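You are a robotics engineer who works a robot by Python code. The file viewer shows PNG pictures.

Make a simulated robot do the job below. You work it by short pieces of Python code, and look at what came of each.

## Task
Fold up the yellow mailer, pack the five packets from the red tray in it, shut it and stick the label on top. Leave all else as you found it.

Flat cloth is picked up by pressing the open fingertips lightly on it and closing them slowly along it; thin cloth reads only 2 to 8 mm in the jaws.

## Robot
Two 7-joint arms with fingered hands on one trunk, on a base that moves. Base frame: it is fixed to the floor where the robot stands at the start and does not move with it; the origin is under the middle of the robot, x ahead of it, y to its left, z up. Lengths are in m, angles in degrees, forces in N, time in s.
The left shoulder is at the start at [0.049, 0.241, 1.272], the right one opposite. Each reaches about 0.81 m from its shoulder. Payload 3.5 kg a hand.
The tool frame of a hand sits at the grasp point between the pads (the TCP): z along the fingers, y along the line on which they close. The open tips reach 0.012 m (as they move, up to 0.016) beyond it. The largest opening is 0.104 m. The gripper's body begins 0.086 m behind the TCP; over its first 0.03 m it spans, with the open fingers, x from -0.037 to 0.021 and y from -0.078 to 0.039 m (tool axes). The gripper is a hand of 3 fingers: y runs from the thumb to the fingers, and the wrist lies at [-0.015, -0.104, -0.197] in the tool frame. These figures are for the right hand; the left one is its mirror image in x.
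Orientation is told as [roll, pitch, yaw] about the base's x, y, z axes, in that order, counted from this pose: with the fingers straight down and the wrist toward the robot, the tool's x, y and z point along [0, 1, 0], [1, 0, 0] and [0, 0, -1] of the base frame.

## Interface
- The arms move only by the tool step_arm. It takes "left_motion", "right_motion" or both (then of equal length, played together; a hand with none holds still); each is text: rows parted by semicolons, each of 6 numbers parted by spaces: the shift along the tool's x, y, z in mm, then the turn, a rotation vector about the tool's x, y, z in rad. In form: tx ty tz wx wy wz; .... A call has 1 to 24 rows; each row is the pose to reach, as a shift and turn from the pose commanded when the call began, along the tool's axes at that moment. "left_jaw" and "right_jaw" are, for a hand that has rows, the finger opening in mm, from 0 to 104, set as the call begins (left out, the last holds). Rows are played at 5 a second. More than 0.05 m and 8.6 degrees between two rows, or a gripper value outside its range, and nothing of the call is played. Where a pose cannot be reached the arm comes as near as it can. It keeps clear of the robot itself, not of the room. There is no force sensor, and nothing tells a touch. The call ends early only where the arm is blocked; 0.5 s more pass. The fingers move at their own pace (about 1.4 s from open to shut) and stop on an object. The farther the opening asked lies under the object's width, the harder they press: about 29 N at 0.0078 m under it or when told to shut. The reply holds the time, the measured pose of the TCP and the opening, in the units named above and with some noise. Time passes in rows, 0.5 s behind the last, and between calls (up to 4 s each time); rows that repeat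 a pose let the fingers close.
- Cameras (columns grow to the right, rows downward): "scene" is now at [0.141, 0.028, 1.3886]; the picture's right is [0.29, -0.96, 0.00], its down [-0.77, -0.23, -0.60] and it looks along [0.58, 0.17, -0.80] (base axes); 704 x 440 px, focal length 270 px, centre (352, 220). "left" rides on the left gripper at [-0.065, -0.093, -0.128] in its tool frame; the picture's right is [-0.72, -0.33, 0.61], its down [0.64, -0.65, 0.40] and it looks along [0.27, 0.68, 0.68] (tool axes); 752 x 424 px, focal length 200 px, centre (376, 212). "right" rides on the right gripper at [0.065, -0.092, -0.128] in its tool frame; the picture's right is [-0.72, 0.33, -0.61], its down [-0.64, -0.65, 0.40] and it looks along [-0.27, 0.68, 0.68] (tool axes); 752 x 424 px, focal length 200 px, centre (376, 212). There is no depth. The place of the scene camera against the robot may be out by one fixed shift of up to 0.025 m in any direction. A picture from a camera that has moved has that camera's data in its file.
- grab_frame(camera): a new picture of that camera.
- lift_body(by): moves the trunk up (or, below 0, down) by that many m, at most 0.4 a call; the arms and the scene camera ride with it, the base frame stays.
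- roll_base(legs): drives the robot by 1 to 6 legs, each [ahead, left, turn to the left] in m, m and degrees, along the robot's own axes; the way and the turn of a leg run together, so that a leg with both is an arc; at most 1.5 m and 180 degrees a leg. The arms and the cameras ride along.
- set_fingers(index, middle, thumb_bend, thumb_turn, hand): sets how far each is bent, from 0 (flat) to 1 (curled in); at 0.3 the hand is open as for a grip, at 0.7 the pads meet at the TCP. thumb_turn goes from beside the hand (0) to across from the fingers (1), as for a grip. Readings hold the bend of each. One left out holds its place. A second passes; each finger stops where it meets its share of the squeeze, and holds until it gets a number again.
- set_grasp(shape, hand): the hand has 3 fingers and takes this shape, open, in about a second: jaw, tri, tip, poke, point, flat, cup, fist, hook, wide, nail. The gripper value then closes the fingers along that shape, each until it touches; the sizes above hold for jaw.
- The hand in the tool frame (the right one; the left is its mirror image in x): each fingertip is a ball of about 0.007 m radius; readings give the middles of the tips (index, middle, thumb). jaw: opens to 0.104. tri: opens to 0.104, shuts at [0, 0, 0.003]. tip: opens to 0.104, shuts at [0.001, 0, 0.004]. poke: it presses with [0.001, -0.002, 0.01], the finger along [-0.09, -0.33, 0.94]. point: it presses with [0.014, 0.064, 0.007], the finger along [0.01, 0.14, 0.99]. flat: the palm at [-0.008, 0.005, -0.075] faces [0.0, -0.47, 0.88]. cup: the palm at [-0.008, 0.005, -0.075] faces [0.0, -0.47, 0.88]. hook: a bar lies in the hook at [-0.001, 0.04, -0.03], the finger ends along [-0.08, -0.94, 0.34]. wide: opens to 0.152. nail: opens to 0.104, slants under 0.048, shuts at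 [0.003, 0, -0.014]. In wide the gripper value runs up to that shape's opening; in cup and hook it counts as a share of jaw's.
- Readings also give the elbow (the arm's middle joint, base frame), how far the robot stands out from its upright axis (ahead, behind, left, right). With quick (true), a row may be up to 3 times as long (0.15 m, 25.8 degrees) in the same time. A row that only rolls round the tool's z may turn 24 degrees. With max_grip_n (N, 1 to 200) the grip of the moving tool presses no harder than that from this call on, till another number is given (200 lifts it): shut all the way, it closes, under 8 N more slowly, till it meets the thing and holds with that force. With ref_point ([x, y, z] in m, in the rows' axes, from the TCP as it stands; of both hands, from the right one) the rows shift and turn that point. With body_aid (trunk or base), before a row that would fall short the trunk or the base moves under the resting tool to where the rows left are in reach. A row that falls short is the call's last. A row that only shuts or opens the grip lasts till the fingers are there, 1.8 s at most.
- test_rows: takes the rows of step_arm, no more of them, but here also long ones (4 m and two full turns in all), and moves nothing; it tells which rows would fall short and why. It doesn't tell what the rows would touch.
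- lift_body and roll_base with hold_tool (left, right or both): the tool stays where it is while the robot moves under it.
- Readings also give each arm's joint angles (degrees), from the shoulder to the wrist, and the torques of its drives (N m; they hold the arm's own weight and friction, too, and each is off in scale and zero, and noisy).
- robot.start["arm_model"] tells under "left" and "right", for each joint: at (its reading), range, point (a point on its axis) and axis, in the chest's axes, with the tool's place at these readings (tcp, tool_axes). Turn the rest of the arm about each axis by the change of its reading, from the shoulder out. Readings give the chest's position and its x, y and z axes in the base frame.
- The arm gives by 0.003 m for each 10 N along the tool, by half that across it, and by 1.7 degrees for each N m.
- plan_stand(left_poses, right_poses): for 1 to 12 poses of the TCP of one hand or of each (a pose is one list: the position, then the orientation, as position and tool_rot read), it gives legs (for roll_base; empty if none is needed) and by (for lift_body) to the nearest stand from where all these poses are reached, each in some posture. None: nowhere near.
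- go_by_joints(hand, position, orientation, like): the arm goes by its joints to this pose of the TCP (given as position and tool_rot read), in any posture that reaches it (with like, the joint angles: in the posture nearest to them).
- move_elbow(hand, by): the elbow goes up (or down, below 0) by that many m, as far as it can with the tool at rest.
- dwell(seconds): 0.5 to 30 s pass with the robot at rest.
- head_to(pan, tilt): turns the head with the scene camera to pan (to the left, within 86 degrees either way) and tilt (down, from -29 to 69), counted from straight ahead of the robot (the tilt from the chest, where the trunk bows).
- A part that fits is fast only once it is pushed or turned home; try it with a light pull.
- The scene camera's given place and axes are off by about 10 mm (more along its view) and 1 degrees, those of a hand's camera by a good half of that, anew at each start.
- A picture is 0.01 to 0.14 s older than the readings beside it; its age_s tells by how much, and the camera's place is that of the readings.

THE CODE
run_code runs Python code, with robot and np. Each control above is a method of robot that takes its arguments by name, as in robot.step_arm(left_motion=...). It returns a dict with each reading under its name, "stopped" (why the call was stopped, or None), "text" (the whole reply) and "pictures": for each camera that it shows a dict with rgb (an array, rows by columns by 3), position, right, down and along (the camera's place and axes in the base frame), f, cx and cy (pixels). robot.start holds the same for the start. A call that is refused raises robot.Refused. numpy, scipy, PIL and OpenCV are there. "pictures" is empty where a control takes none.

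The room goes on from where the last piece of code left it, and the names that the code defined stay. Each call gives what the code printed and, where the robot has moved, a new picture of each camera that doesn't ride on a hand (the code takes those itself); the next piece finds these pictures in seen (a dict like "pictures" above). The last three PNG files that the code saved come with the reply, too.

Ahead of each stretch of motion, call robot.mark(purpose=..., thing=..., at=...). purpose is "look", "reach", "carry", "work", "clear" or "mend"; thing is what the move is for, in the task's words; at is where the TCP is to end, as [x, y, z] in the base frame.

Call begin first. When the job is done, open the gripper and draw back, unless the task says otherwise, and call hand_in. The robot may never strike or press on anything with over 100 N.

Request:
begin()

```text
The code runs in /workdir/runs/start0.
t: 0.0
left_position: [0.3363, 0.2322, 0.9186]
left_tool_rot: [-0.1, 0.0, 0.0]
left_gripper_width: 0.1034
left_shape: jaw
left_bend: [0.3, 0.3, 0.3, 0.97]
left_fingertips: [[-0.0058, 0.0578, 0.0033], [0.0112, 0.0586, 0.0042], [0.0003, -0.0589, 0.0012]]
left_joint angles: [-10.2, 24.7, -9.6, 142.4, 7.1, -86.9, 25.1]
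left_joint torques: [2.05, 2.68, 2.28, 5.31, -0.25, 0.4, 0.07]
left_elbow: [0.0062, 0.3604, 0.9998]
right_position: [0.4583, -0.1128, 0.9785]
right_tool_rot: [0.0, 0.1, 0.0]
right_gripper_width: 0.1038
right_shape: jaw
right_bend: [0.3, 0.3, 0.3, 0.97]
right_fingertips: [[0.0056, 0.0578, 0.003], [-0.0109, 0.0581, 0.0032], [-0.0009, -0.0586, 0.0019]]
right_joint angles: [32.3, 16.1, -37.3, 120.0, 7.1, -102.7, 41.2]
right_joint torques: [9.98, -0.79, 2.26, 4.77, -0.34, 0.58, 0.09]
right_elbow: [0.2084, -0.309, 1.0244]
trunk travel left (down, up): [-0.368, 0.386]
robot x, y, heading: [0.0022, 0.0037, -0.2]
stands out: [0.535, 0.24, 0.427, 0.375]
chest position: [0.0285, 0.0006, 1.2735]
chest axes: [[0.9968, 0.0, -0.0796], [0.0, 1.0, 0.0], [0.0796, 0.0, 0.9968]]
head pan, tilt: [16.6, 53.1]
at 0 s; pictures: scene
```

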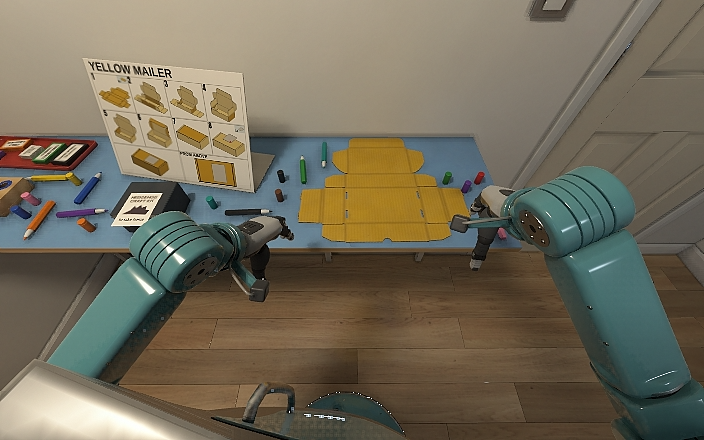

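```python
from PIL import Image
import json
s=robot.start
print(s.keys())
for k,v in s.items():
    if k not in('pictures','text'): print(k,v)
p=s['pictures']['scene']
print({k:v for k,v in p.items() if k!='rgb'})
def sv(rgb,name,box=None,sc=1):
    im=Image.fromarray(np.asarray(rgb).astype('uint8'))
    if box: im=im.crop(box)
    if sc!=1: im=im.resize((int(im.width*sc),int(im.height*sc)),Image.LANCZOS)
    im.save(name)
sv(p['rgb'],'a.png',(70,45,290,205),5)
sv(p['rgb'],'b.png',(280,120,520,260),5)
sv(p['rgb'],'c.png',(0,120,240,260),5)
```

```text
dict_keys(['stopped', 'text', 't', 'left_position', 'left_tool_rot', 'left_gripper_width', 'left_shape', 'left_bend', 'left_fingertips', 'left_joint angles', 'left_joint torques', 'left_elbow', 'right_position', 'right_tool_rot', 'right_gripper_width', 'right_shape', 'right_bend', 'right_fingertips', 'right_joint angles', 'right_joint torques', 'right_elbow', 'trunk travel left (down, up)', 'robot x, y, heading', 'stands out', 'chest position', 'chest axes', 'head pan, tilt', 'pictures', 'arm_model'])
stopped None
t 0.0
left_position [0.3363, 0.2322, 0.9186]
left_tool_rot [-0.1, 0.0, 0.0]
left_gripper_width 0.1034
left_shape jaw
left_bend [0.3, 0.3, 0.3, 0.97]
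left_fingertips [[-0.0058, 0.0578, 0.0033], [0.0112, 0.0586, 0.0042], [0.0003, -0.0589, 0.0012]]
left_joint angles [-10.2, 24.7, -9.6, 142.4, 7.1, -86.9, 25.1]
left_joint torques [2.05, 2.68, 2.28, 5.31, -0.25, 0.4, 0.07]
left_elbow [0.0062, 0.3604, 0.9998]
right_position [0.4583, -0.1128, 0.9785]
right_tool_rot [0.0, 0.1, 0.0]
right_gripper_width 0.1038
right_shape jaw
right_bend [0.3, 0.3, 0.3, 0.97]
right_fingertips [[0.0056, 0.0578, 0.003], [-0.0109, 0.0581, 0.0032], [-0.0009, -0.0586, 0.0019]]
right_joint angles [32.3, 16.1, -37.3, 120.0, 7.1, -102.7, 41.2]
right_joint torques [9.98, -0.79, 2.26, 4.77, -0.34, 0.58, 0.09]
right_elbow [0.2084, -0.309, 1.0244]
trunk travel left (down, up) [-0.368, 0.386]
robot x, y, heading [0.0022, 0.0037, -0.2]
stands out [0.535, 0.24, 0.427, 0.375]
chest position [0.0285, 0.0006, 1.2735]
chest axes [[0.9968, 0.0, -0.0796], [0.0, 1.0, 0.0], [0.0796, 0.0, 0.9968]]
head pan, tilt [16.6, 53.1]
arm_model {'left': {'at': [-10.25, 24.67, -9.6, 142.44, 7.1, -86.95, 25.08], 'range': [[-66.0, 170.0], [-23.0, 147.0], [-147.0, 147.0], [2.0, 144.0], [-164.0, 164.0], [-115.0, 115.0], [-172.0, 172.0]], 'point': [[0.02, 0.1735, 0.0], [0.02, 0.2405, 0.0], [0.0054, 0.2783, -0.0809], [-0.0012, 0.3621, -0.2767], [0.0812, 0.3282, -0.248], [0.216, 0.2481, -0.142], [0.2525, 0.2481, -0.1831]], 'axis': [[0.0, -1.0, 0.0], [0.984, 0.0, -0.1779], [0.1617, -0.4174, 0.8942], [-0.2373, -0.896, -0.3753], [-0.712, 0.4233, -0.5602], [-0.3172, -0.9057, -0.2812], [-0.6635, 0.0, 0.7482]], 'slides': [False, False, False, False, False, False, False], 'tcp': [0.3358, 0.233, -0.3303], 'tool_axes': [[0.0, 1.0, 0.0], [0.9968, 0.0, 0.0796], [0.0796, 0.0, -0.9968]]}, 'right': {'at': [32.33, 16.13, -37.32, 120.03, 7.13, -102.73, 41.22], 'range': [[-66.0, 170.0], [-23.0, 147.0],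 [-147.0, 147.0], [2.0, 144.0], [-164.0, 164.0], [-115.0, 115.0], [-172.0, 172.0]], 'point': [[0.02, -0.1735, 0.0], [0.02, -0.2405, 0.0], [0.0665, -0.2657, -0.0734], [0.1968, -0.3076, -0.2367], [0.2564, -0.2488, -0.1948], [0.3327, -0.127, -0.0715], [0.3692, -0.127, -0.1127]], 'axis': [[0.0, -1.0, 0.0], [-0.845, 0.0, -0.5347], [0.5137, -0.2778, -0.8118], [0.3941, -0.764, 0.5109], [0.4028, 0.6432, 0.6512], [0.4936, -0.7517, 0.4373], [0.6631, 0.0, -0.7485]], 'slides': [False, False, False, False, False, False, False], 'tcp': [0.4524, -0.112, -0.2599], 'tool_axes': [[-0.0005, 1.0, -0.0004], [0.9969, 0.0005, 0.0791], [0.0791, -0.0004, -0.9969]]}}
{'position': array([0.141 , 0.028 , 1.3886]), 'right': array([ 0.2853, -0.9584,  0.    ]), 'down': array([-0.7664, -0.2281, -0.6005]), 'along': array([ 0.5755,  0.1713, -0.7996]), 'f': 270.3, 'cx': 352.0, 'cy': 220.0, 'age_s': 0.026}
at 0 s; pictures: a.png, b.png, c.png
```

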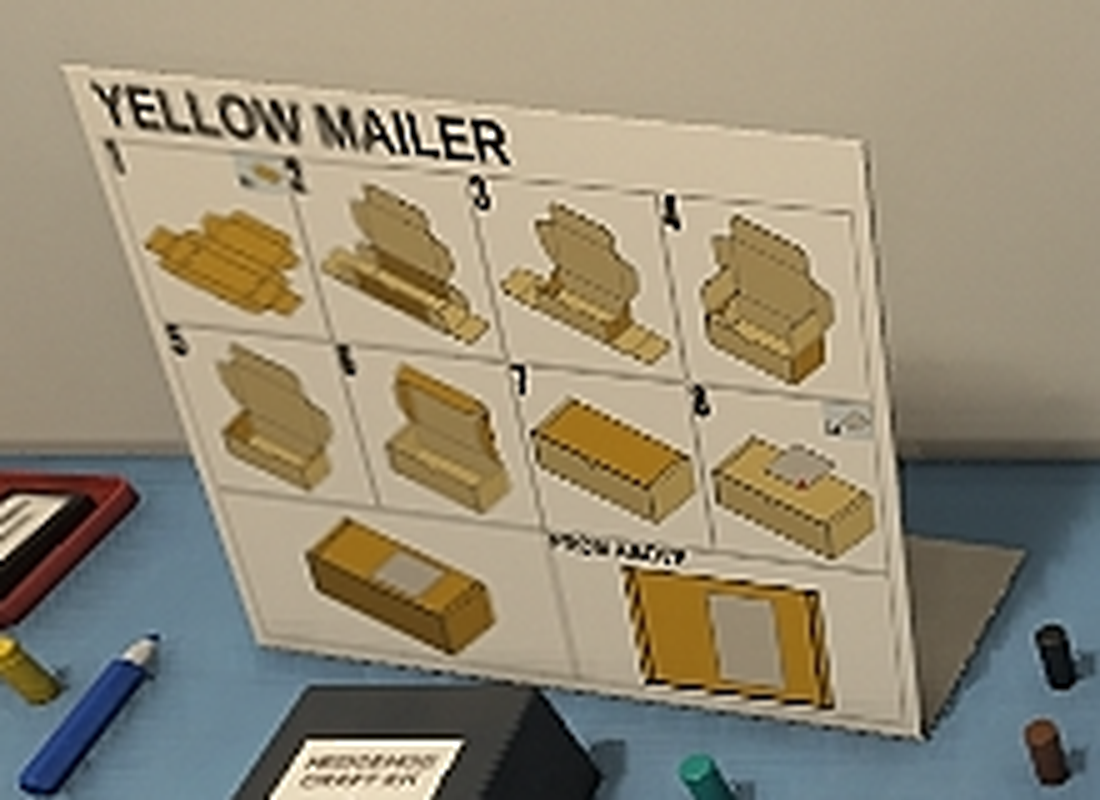

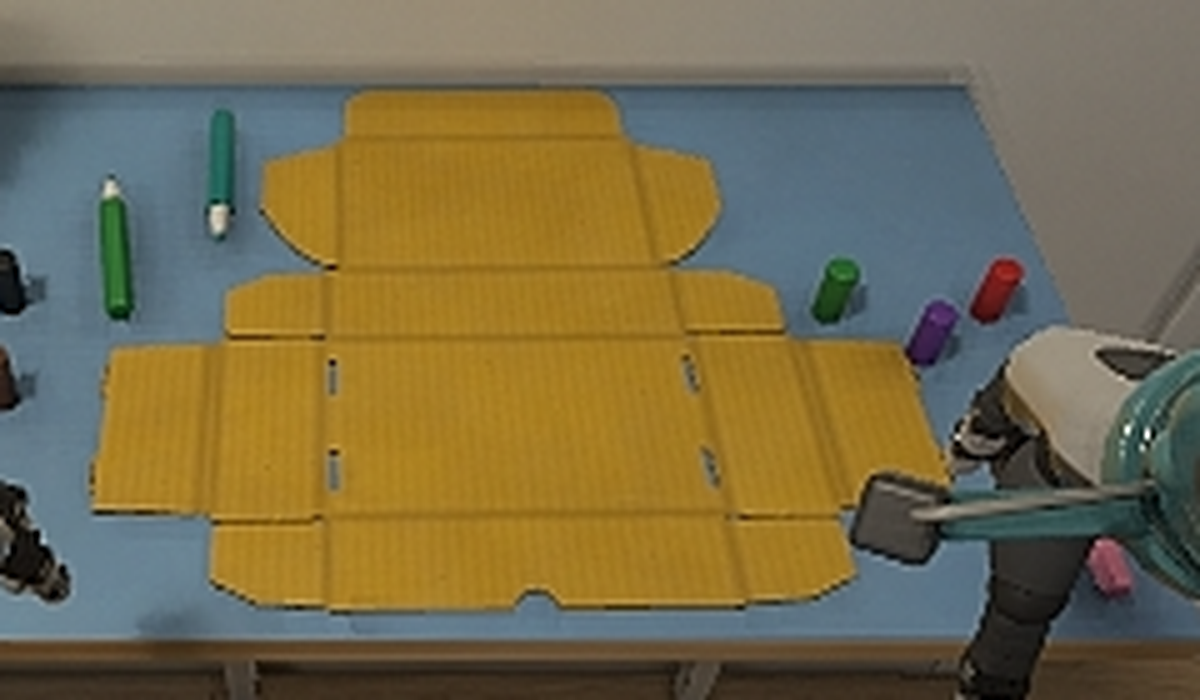

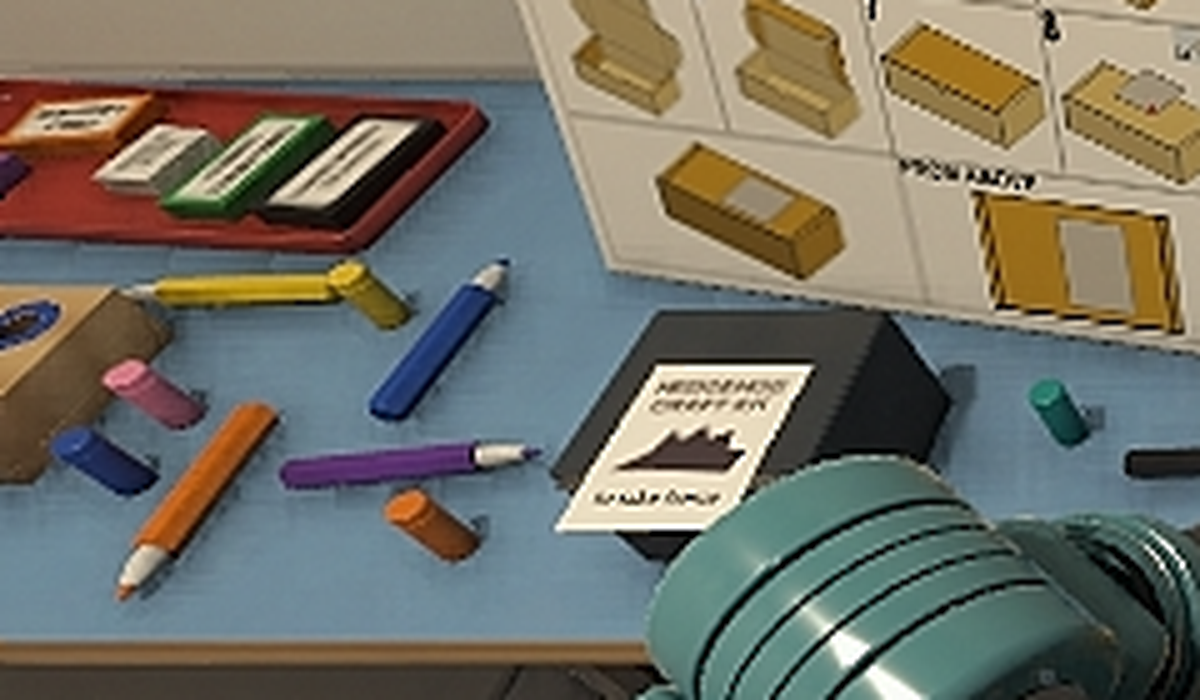

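```python
import time,cv2
def gf(c):
    r=robot.grab_frame(camera=c); return r['pictures'][c]
L=gf('left');R=gf('right');S=gf('scene')
for n,q in(('L',L),('R',R)):
    print({k:v for k,v in q.items() if k!='rgb'})
sv(L['rgb'],'a.png',None,2);sv(R['rgb'],'b.png',None,2);sv(S['rgb'],'c.png',None,2)
print([m for m in dir(robot) if not m.startswith('_')])
```

```text
{'position': array([0.244 , 0.168 , 1.0465]), 'right': array([-0.325 , -0.7198, -0.6133]), 'down': array([-0.6525,  0.6402, -0.4055]), 'along': array([ 0.6846,  0.2684, -0.6778]), 'f': 200.4, 'cx': 376.0, 'cy': 212.0, 'age_s': 0.034}
{'position': array([ 0.3651, -0.047 ,  1.1061]), 'right': array([ 0.3265, -0.7193,  0.6132]), 'down': array([-0.6525, -0.6409, -0.4044]), 'along': array([ 0.6839, -0.2681, -0.6786]), 'f': 200.4, 'cx': 376.0, 'cy': 212.0, 'age_s': 0.05}
['Refused', 'start']
at 0 s; pictures: a.png, b.png, c.png
```

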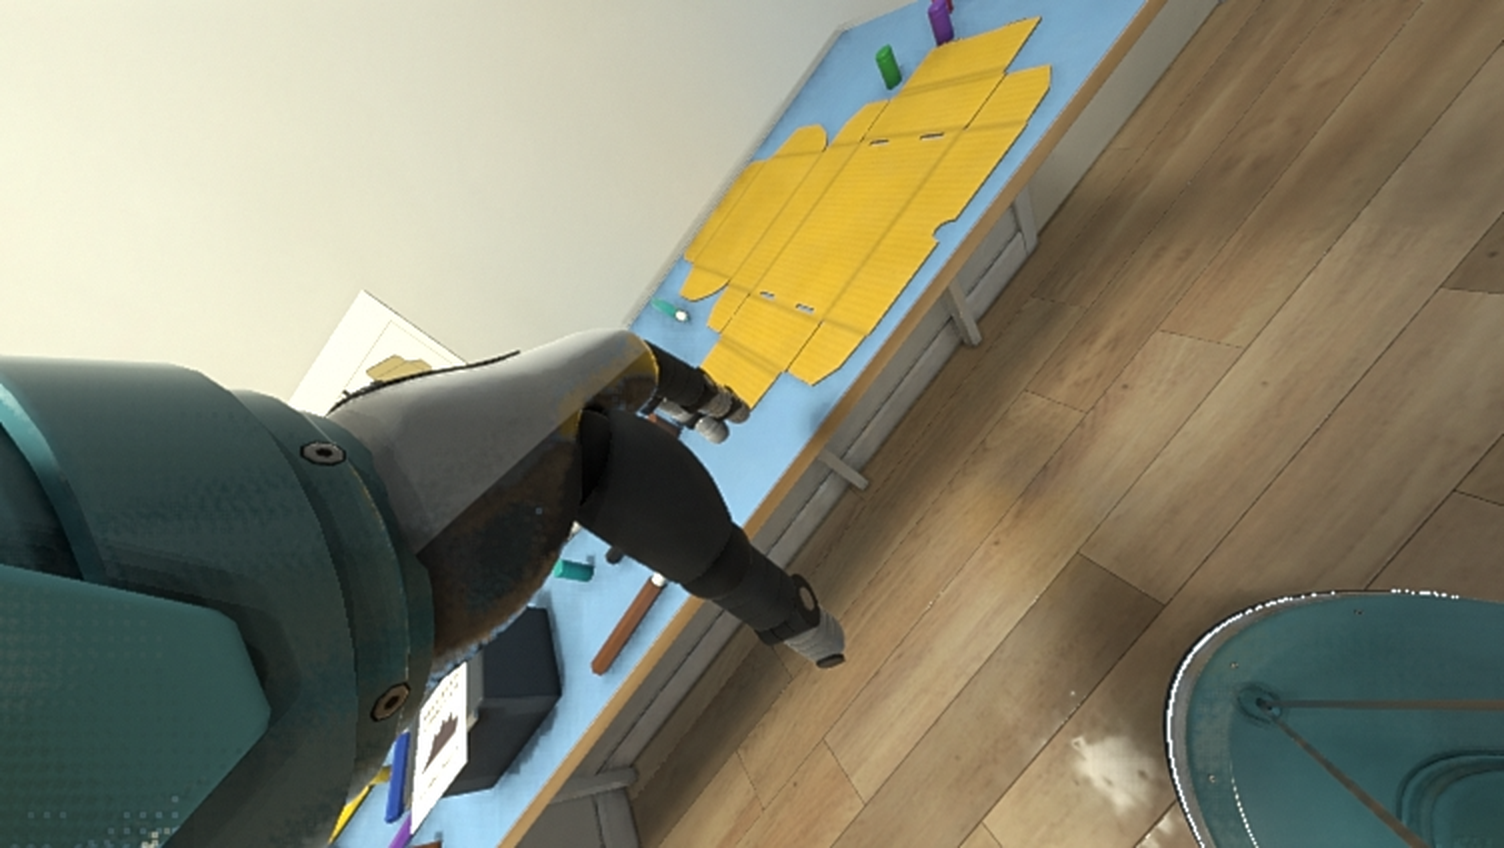

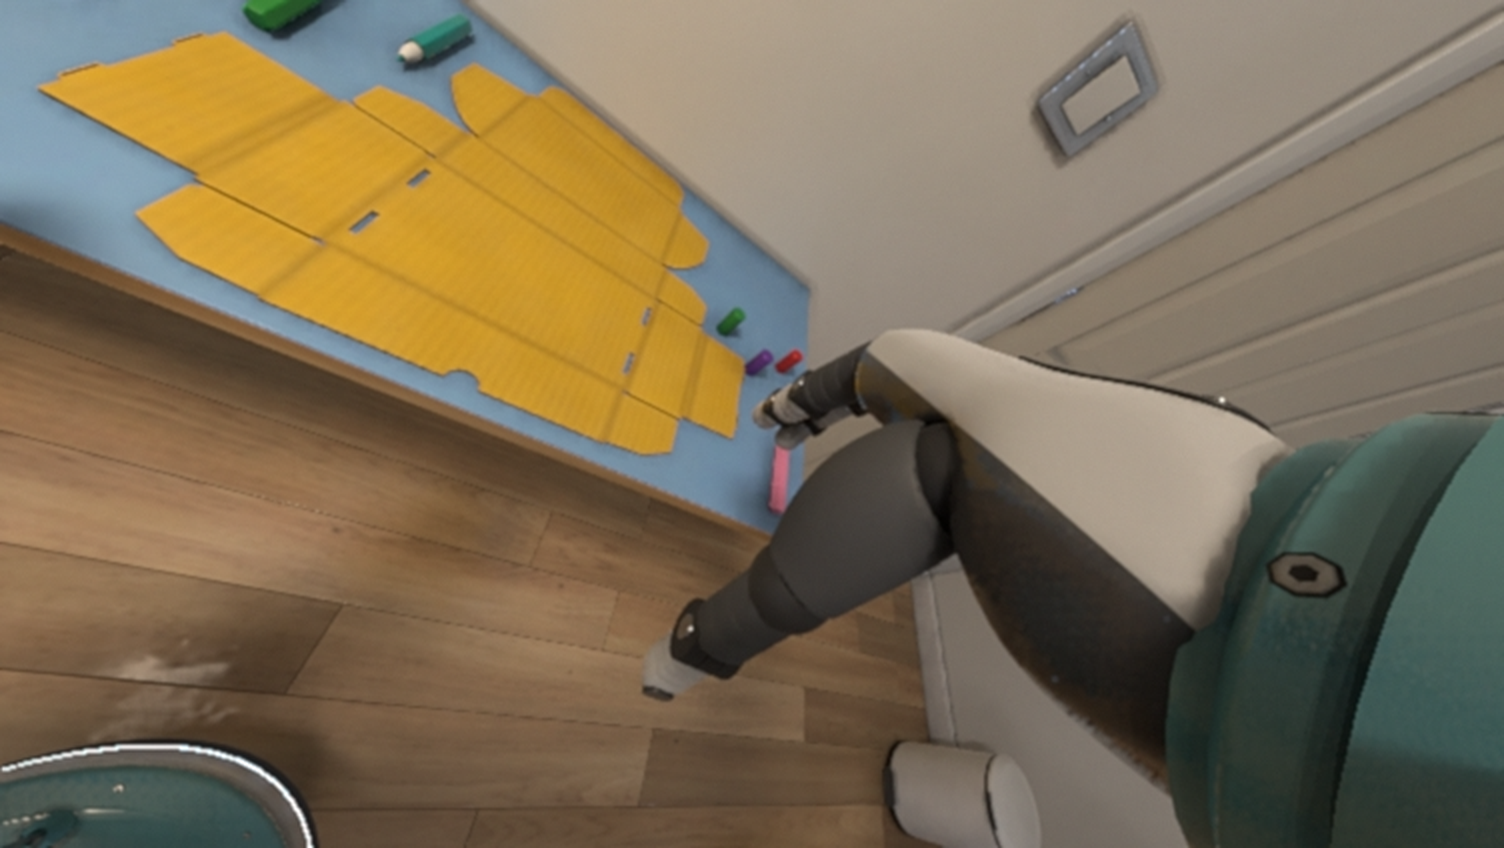

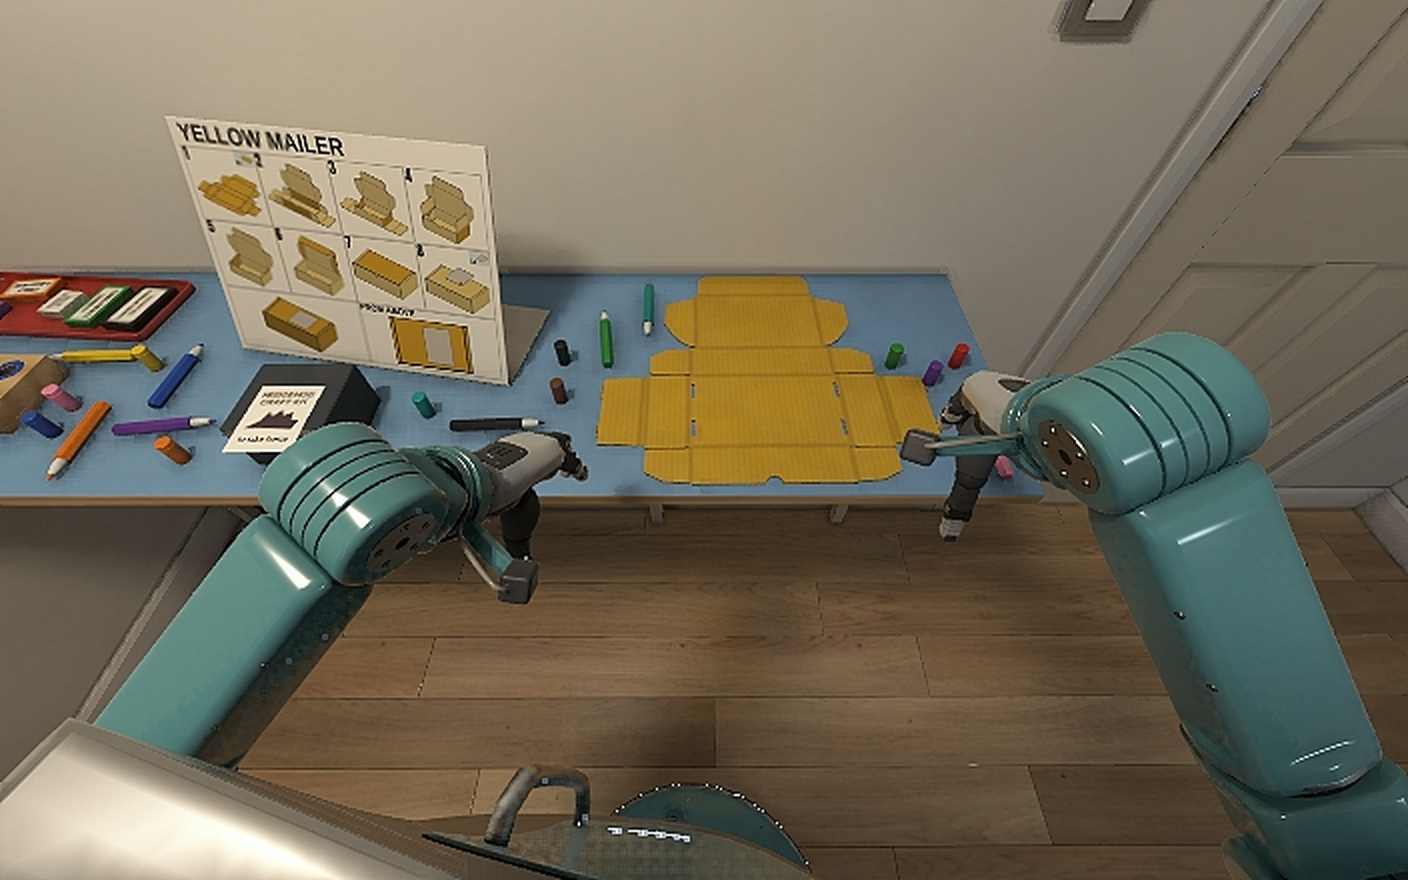

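```python
def ray(c,u,v):
    d=np.array(c['along'])+np.array(c['right'])*(u-c['cx'])/c['f']+np.array(c['down'])*(v-c['cy'])/c['f']
    return np.array(c['position']),d/np.linalg.norm(d)
def tri(obs):
    A=np.zeros((3,3));b=np.zeros(3)
    rs=[ray(*o) for o in obs]
    for o,d in rs:
        M=np.eye(3)-np.outer(d,d);A+=M;b+=M@o
    x=np.linalg.solve(A,b)
    return x,[round(float(np.linalg.norm(np.cross(x-o,d)))*1000,1) for o,d in rs]
def onz(c,u,v,z):
    o,d=ray(c,u,v);return o+d*(z-o[2])/d[2]
def proj(c,P):
    q=np.asarray(P,float)-np.array(c['position'])
    z=q@np.array(c['along'])
    return np.stack([c['cx']+c['f']*(q@np.array(c['right']))/z,c['cy']+c['f']*(q@np.array(c['down']))/z],-1)
np.set_printoptions(precision=4,suppress=True)
pts={'LB':((693,391),(767,294),(419,178)),'LF':((693,428),(805,308),(364,222)),'RB':((836,390),(879,143),(647,316)),'RF':((844,427),(932,136),(629,363))}
for k,(a,b,c) in pts.items():
    o=[(S,a[0]/2,a[1]/2),(L,b[0]/2,b[1]/2),(R,c[0]/2,c[1]/2)]
    print(k,tri(o),tri(o[1:]))
sv(L['rgb'],'a.png',(330,0,550,220),5);sv(R['rgb'],'b.png',(0,0,420,270),3.5)
```

```text
LB (array([0.6342, 0.1884, 0.8009]), [9.6, 7.3, 4.0]) (array([0.6244, 0.1834, 0.8037]), [2.0, 2.0])
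LF (array([0.5679, 0.168 , 0.8023]), [9.7, 6.7, 3.9]) (array([0.5608, 0.1642, 0.8036]), [1.6, 1.6])
RB (array([ 0.7053, -0.0079,  0.7904]), [8.7, 6.1, 4.0]) (array([ 0.6948, -0.0081,  0.7931]), [1.7, 1.7])
RF (array([ 0.6362, -0.0279,  0.7934]), [8.7, 4.9, 4.5]) (array([ 0.6286, -0.028 ,  0.7945]), [0.7, 0.7])
at 0 s; pictures: a.png, b.png
```

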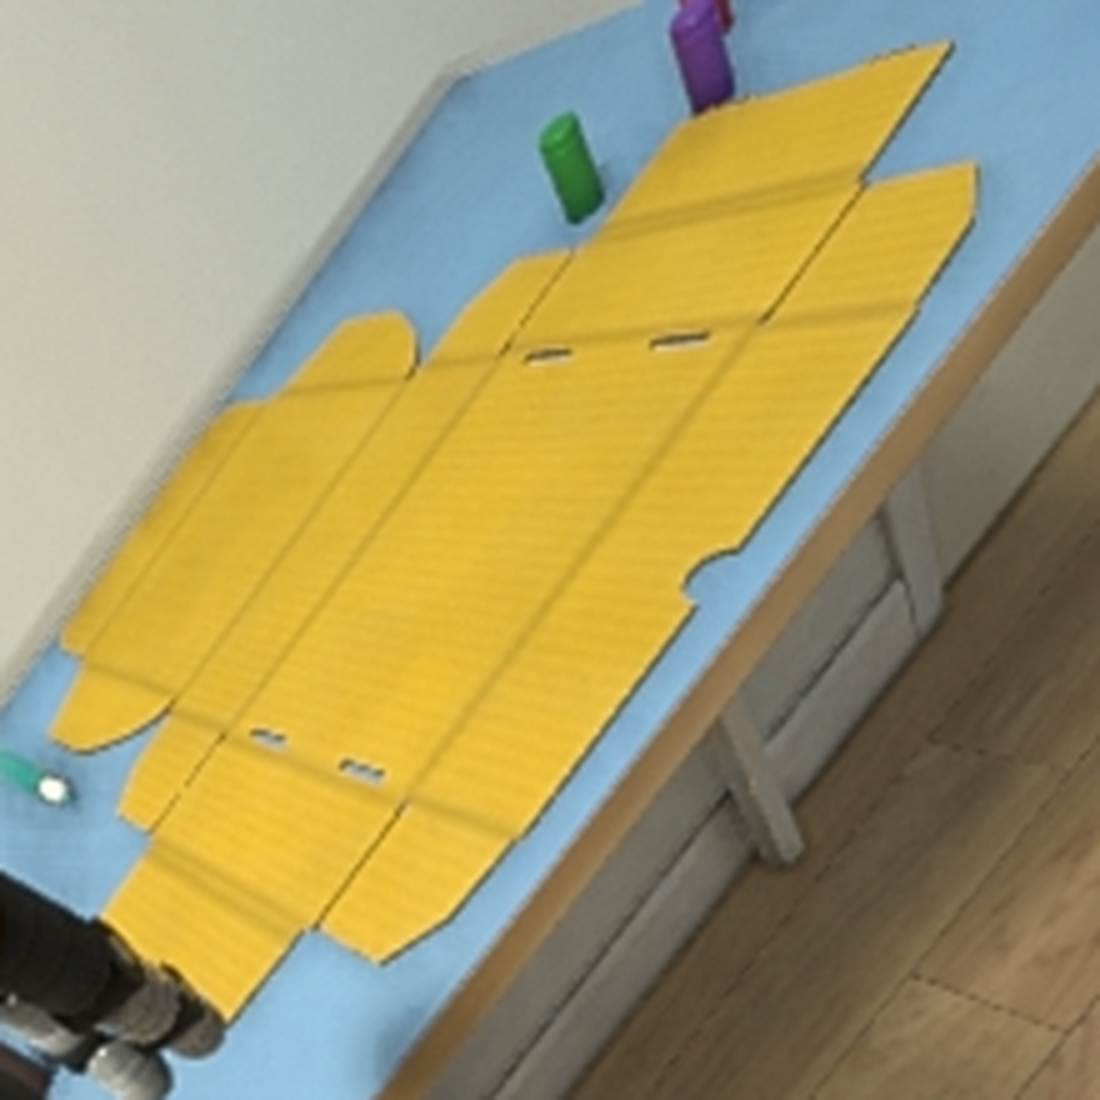

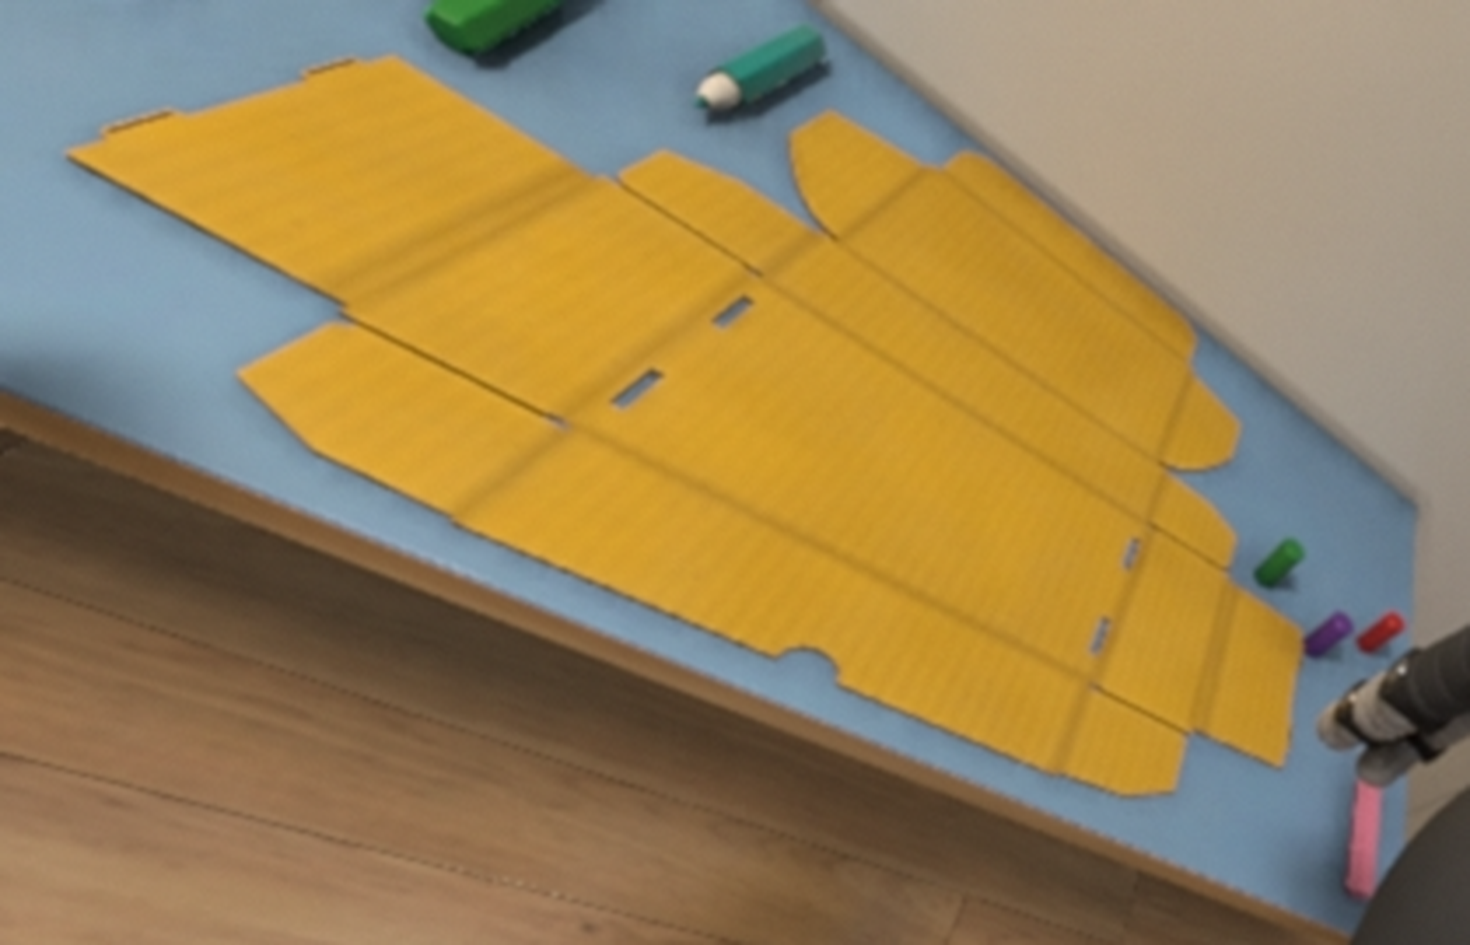

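```python
def avg(c,n=6):
    fs=[gf(c) for i in range(n)]
    q=dict(fs[-1]);q['rgb']=np.mean([f['rgb'].astype(float) for f in fs],0)
    for k in('position','right','down','along'): q[k]=np.mean([f[k] for f in fs],0)
    return q
S0=avg('scene',8);L0=avg('left',4);R0=avg('right',4)
def ortho(c,O,ex,ey,xr,yr,res=0.001):
    # picture: up = +ex, left = +ey
    xs=np.arange(xr[1],xr[0],-res);ys=np.arange(yr[1],yr[0],-res)
    X,Y=np.meshgrid(xs,ys,indexing='ij')
    P=np.array(O)+X[...,None]*np.array(ex)+Y[...,None]*np.array(ey)
    uv=proj(c,P).astype('float32')
    return cv2.remap(np.asarray(c['rgb']).astype('float32'),uv[...,0]-0.5,uv[...,1]-0.5,cv2.INTER_CUBIC).clip(0,255).astype('uint8')
def grid(im,xr,yr,res,step=0.05):
    im=im.copy()
    for x in np.arange(np.ceil(xr[0]/step)*step,xr[1],step):
        r=int(round((xr[1]-x)/res));cv2.line(im,(0,r),(12,r),(255,0,0),1);cv2.putText(im,'%.2f'%x,(14,r+4),0,0.4,(255,0,0))
        for y in np.arange(np.ceil(yr[0]/step)*step,yr[1],step):
            cv2.drawMarker(im,(int(round((yr[1]-y)/res)),r),(255,0,0),0,5)
    for y in np.arange(np.ceil(yr[0]/step)*step,yr[1],step):
        c=int(round((yr[1]-y)/res));cv2.putText(im,'%.2f'%y,(c-14,12),0,0.4,(255,0,0))
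    return im
a=np.radians(18.5);ex=np.array([np.cos(a),np.sin(a),0]);ey=np.array([-np.sin(a),np.cos(a),0])
O=np.array([0.627,0.078,0.80])
xr=(-0.2,0.4);yr=(-0.4,0.4)
sv(grid(ortho(S0,O,ex,ey,xr,yr,0.0006),xr,yr,0.0006),'a.png')
sv(grid(ortho(R0,O,ex,ey,xr,yr,0.0006),xr,yr,0.0006),'b.png')
src=np.float32([[82.5,58],[243,73],[254.5,192],[122,173.5]]);dst=np.float32([[0,0],[1400,0],[1400,1200],[0,1200]])
sv(cv2.warpPerspective(S0['rgb'].astype('float32'),cv2.getPerspectiveTransform(src-0.5,dst),(1400,1200),flags=cv2.INTER_LANCZOS4).clip(0,255),'c.png')
```

```text
at 0 s; pictures: a.png, b.png, c.png
```

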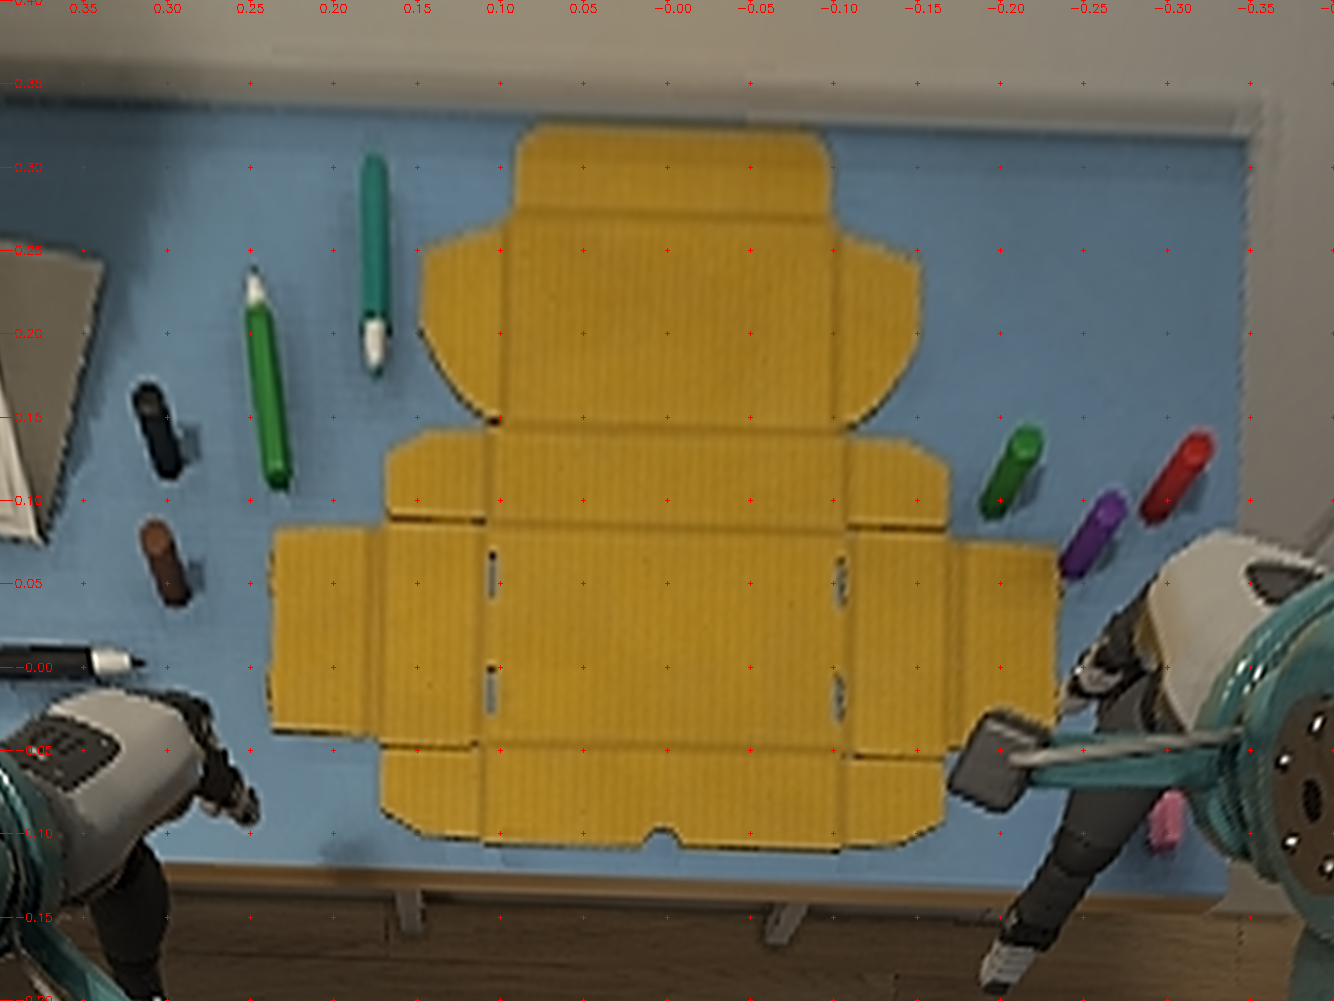

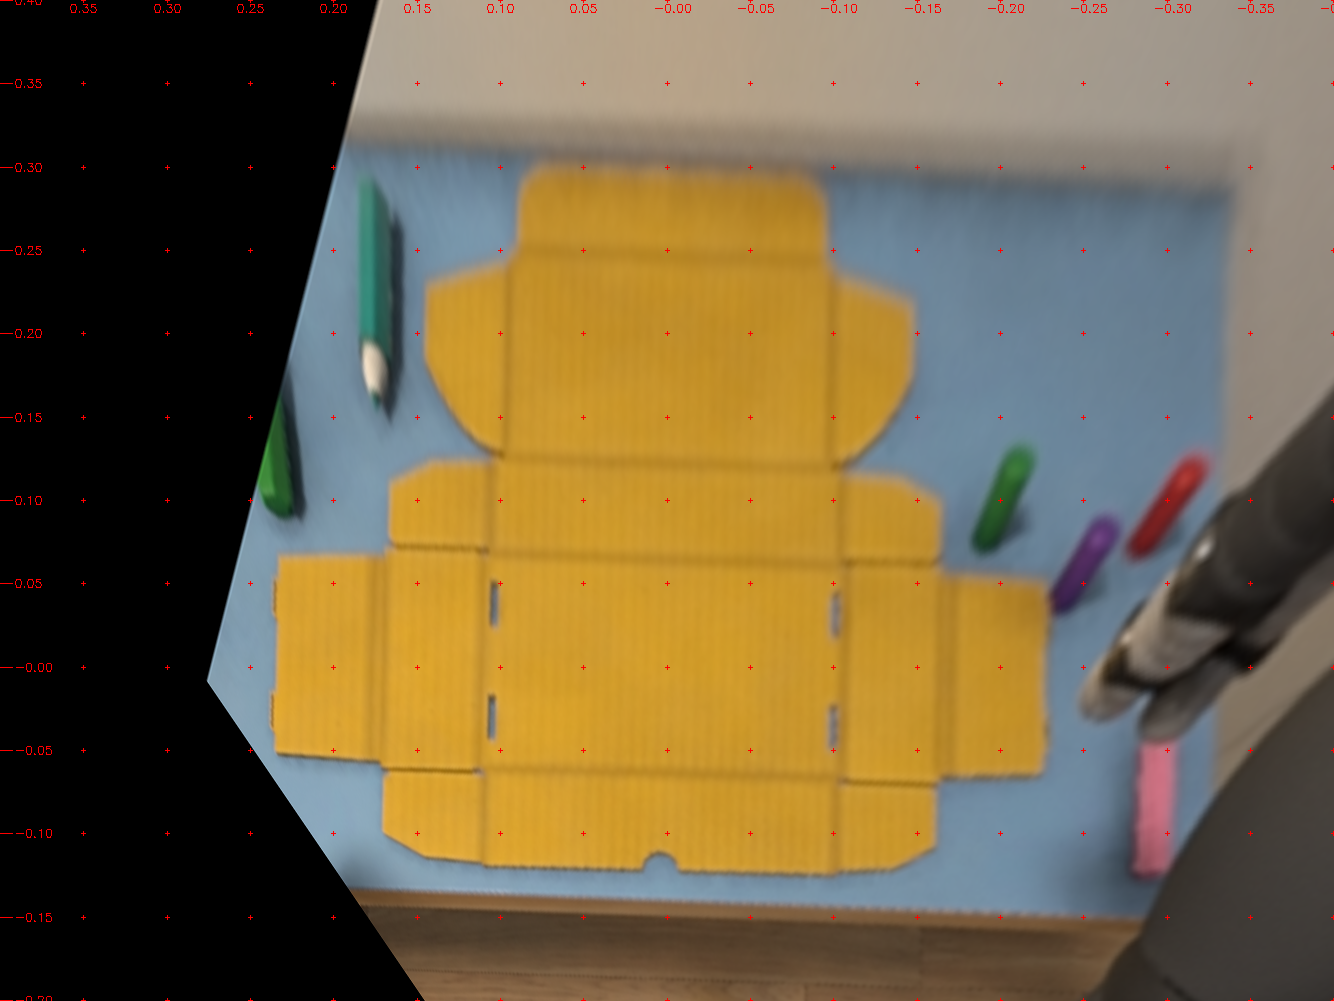

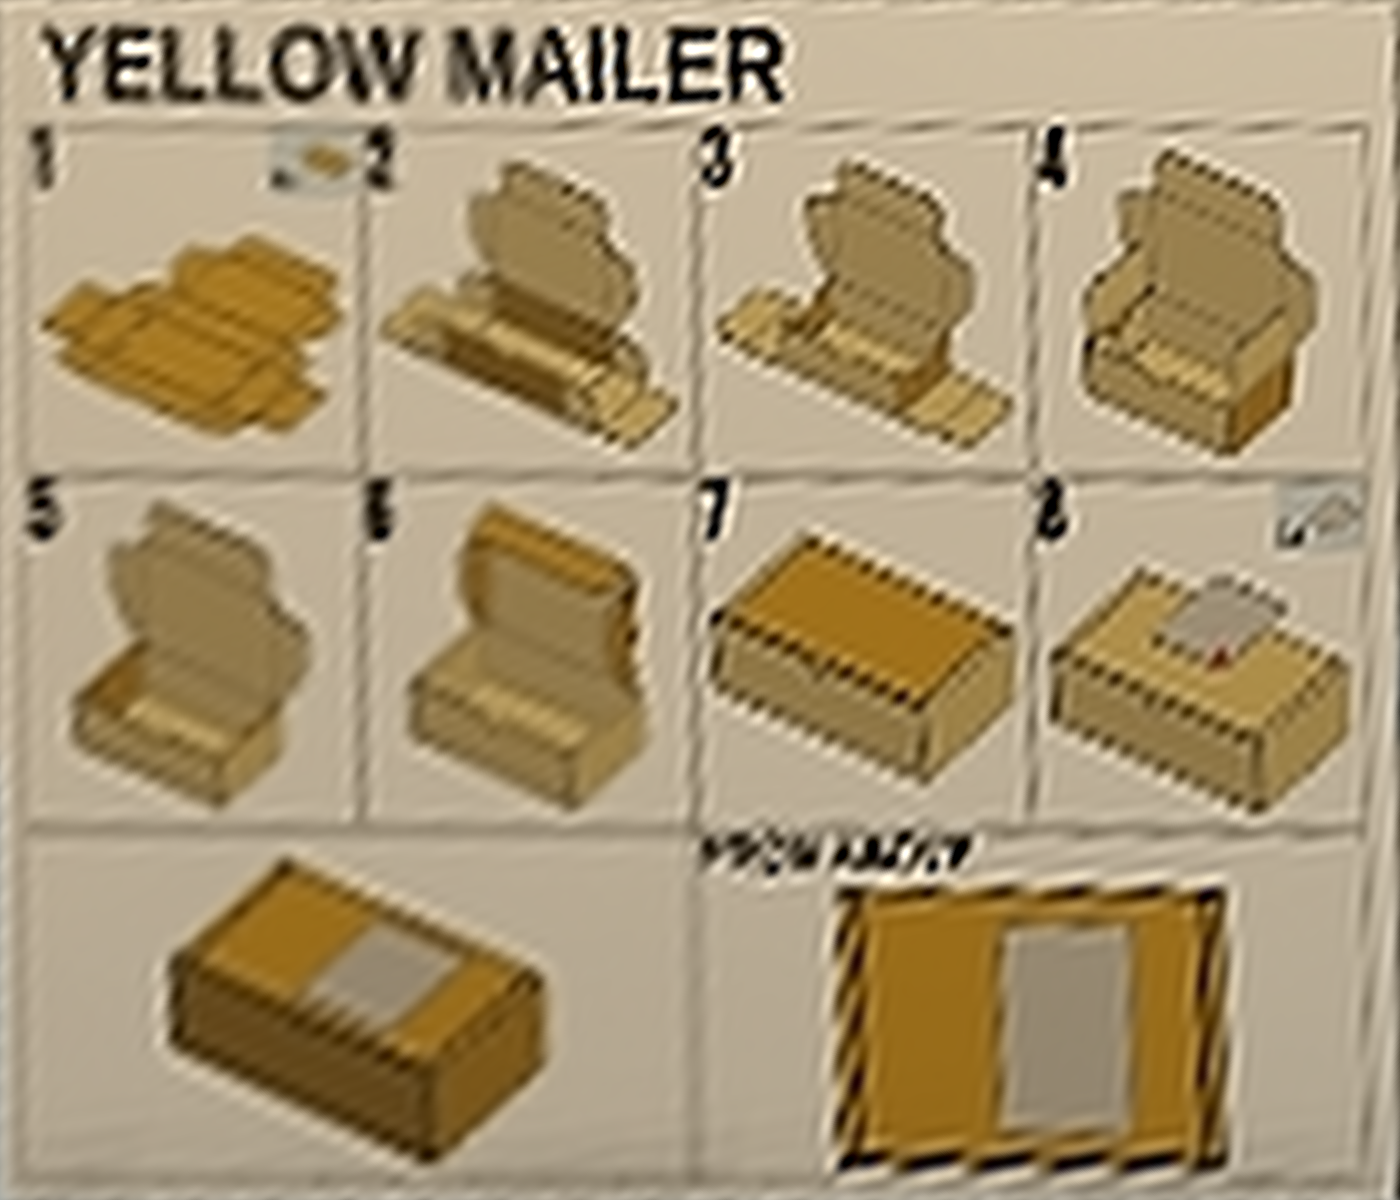

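```python
a=np.radians(17);ex=np.array([np.cos(a),np.sin(a),0]);ey=np.array([-np.sin(a),np.cos(a),0])
def tf(p): return np.array([p@ex,p@ey,p[2]])
for nm,c,uv in [('leg1',L0,(975,343)),('leg2',L0,(1035,245)),('leg3',L0,(865,487)),('sleg1',S0,(657,522)),('sleg2',S0,(836,522)),('base',S0,(705,783)),('baseL',L0,(1170,700)),('baseR',R0,(170,742)),('wallfoot',S0,(1200,510))]:
    print(nm,tf(onz(c,uv[0]/2,uv[1]/2,0.0)),tf(onz(c,uv[0]/2,uv[1]/2,0.2)))
print(tri([(L0,975/2,343/2),(S0,657/2,522/2)]),tri([(L0,1035/2,245/2),(S0,836/2,522/2)]))
sv(L0['rgb'],'a.png',(240,0,640,424),2.5)
xr=(0.35,1.1);yr=(-0.5,1.4)
sv(grid(ortho(S0,[0,0,0.8],ex,ey,xr,yr,0.0012),xr,yr,0.0012,0.1),'b.png')
```

```text
leg1 [ 0.8759 -0.3975  0.    ] [ 0.7625 -0.3044  0.2   ]
leg2 [ 0.913  -0.7223  0.    ] [ 0.7925 -0.5672  0.2   ]
leg3 [0.8747 0.107  0.    ] [0.7615 0.1036 0.2   ]
sleg1 [ 0.891   0.1156 -0.    ] [0.7833 0.0968 0.2   ]
sleg2 [ 0.8872 -0.4006  0.    ] [ 0.78  -0.345  0.2  ]
base [ 0.2525 -0.0174  0.    ] [ 0.2367 -0.017   0.2   ]
baseL [0.2095 0.0832 0.    ] [0.2235 0.0844 0.2   ]
baseR [0.2089 0.0509 0.    ] [0.2318 0.0143 0.2   ]
wallfoot [ 0.9188 -1.4723  0.    ] [ 0.807  -1.2623  0.2   ]
(array([0.3499, 0.136 , 0.921 ]), [18.1, 18.1]) (array([ 0.5712, -0.0552,  0.6502]), [7.7, 7.7])
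at 0 s; pictures: a.png, b.png
```

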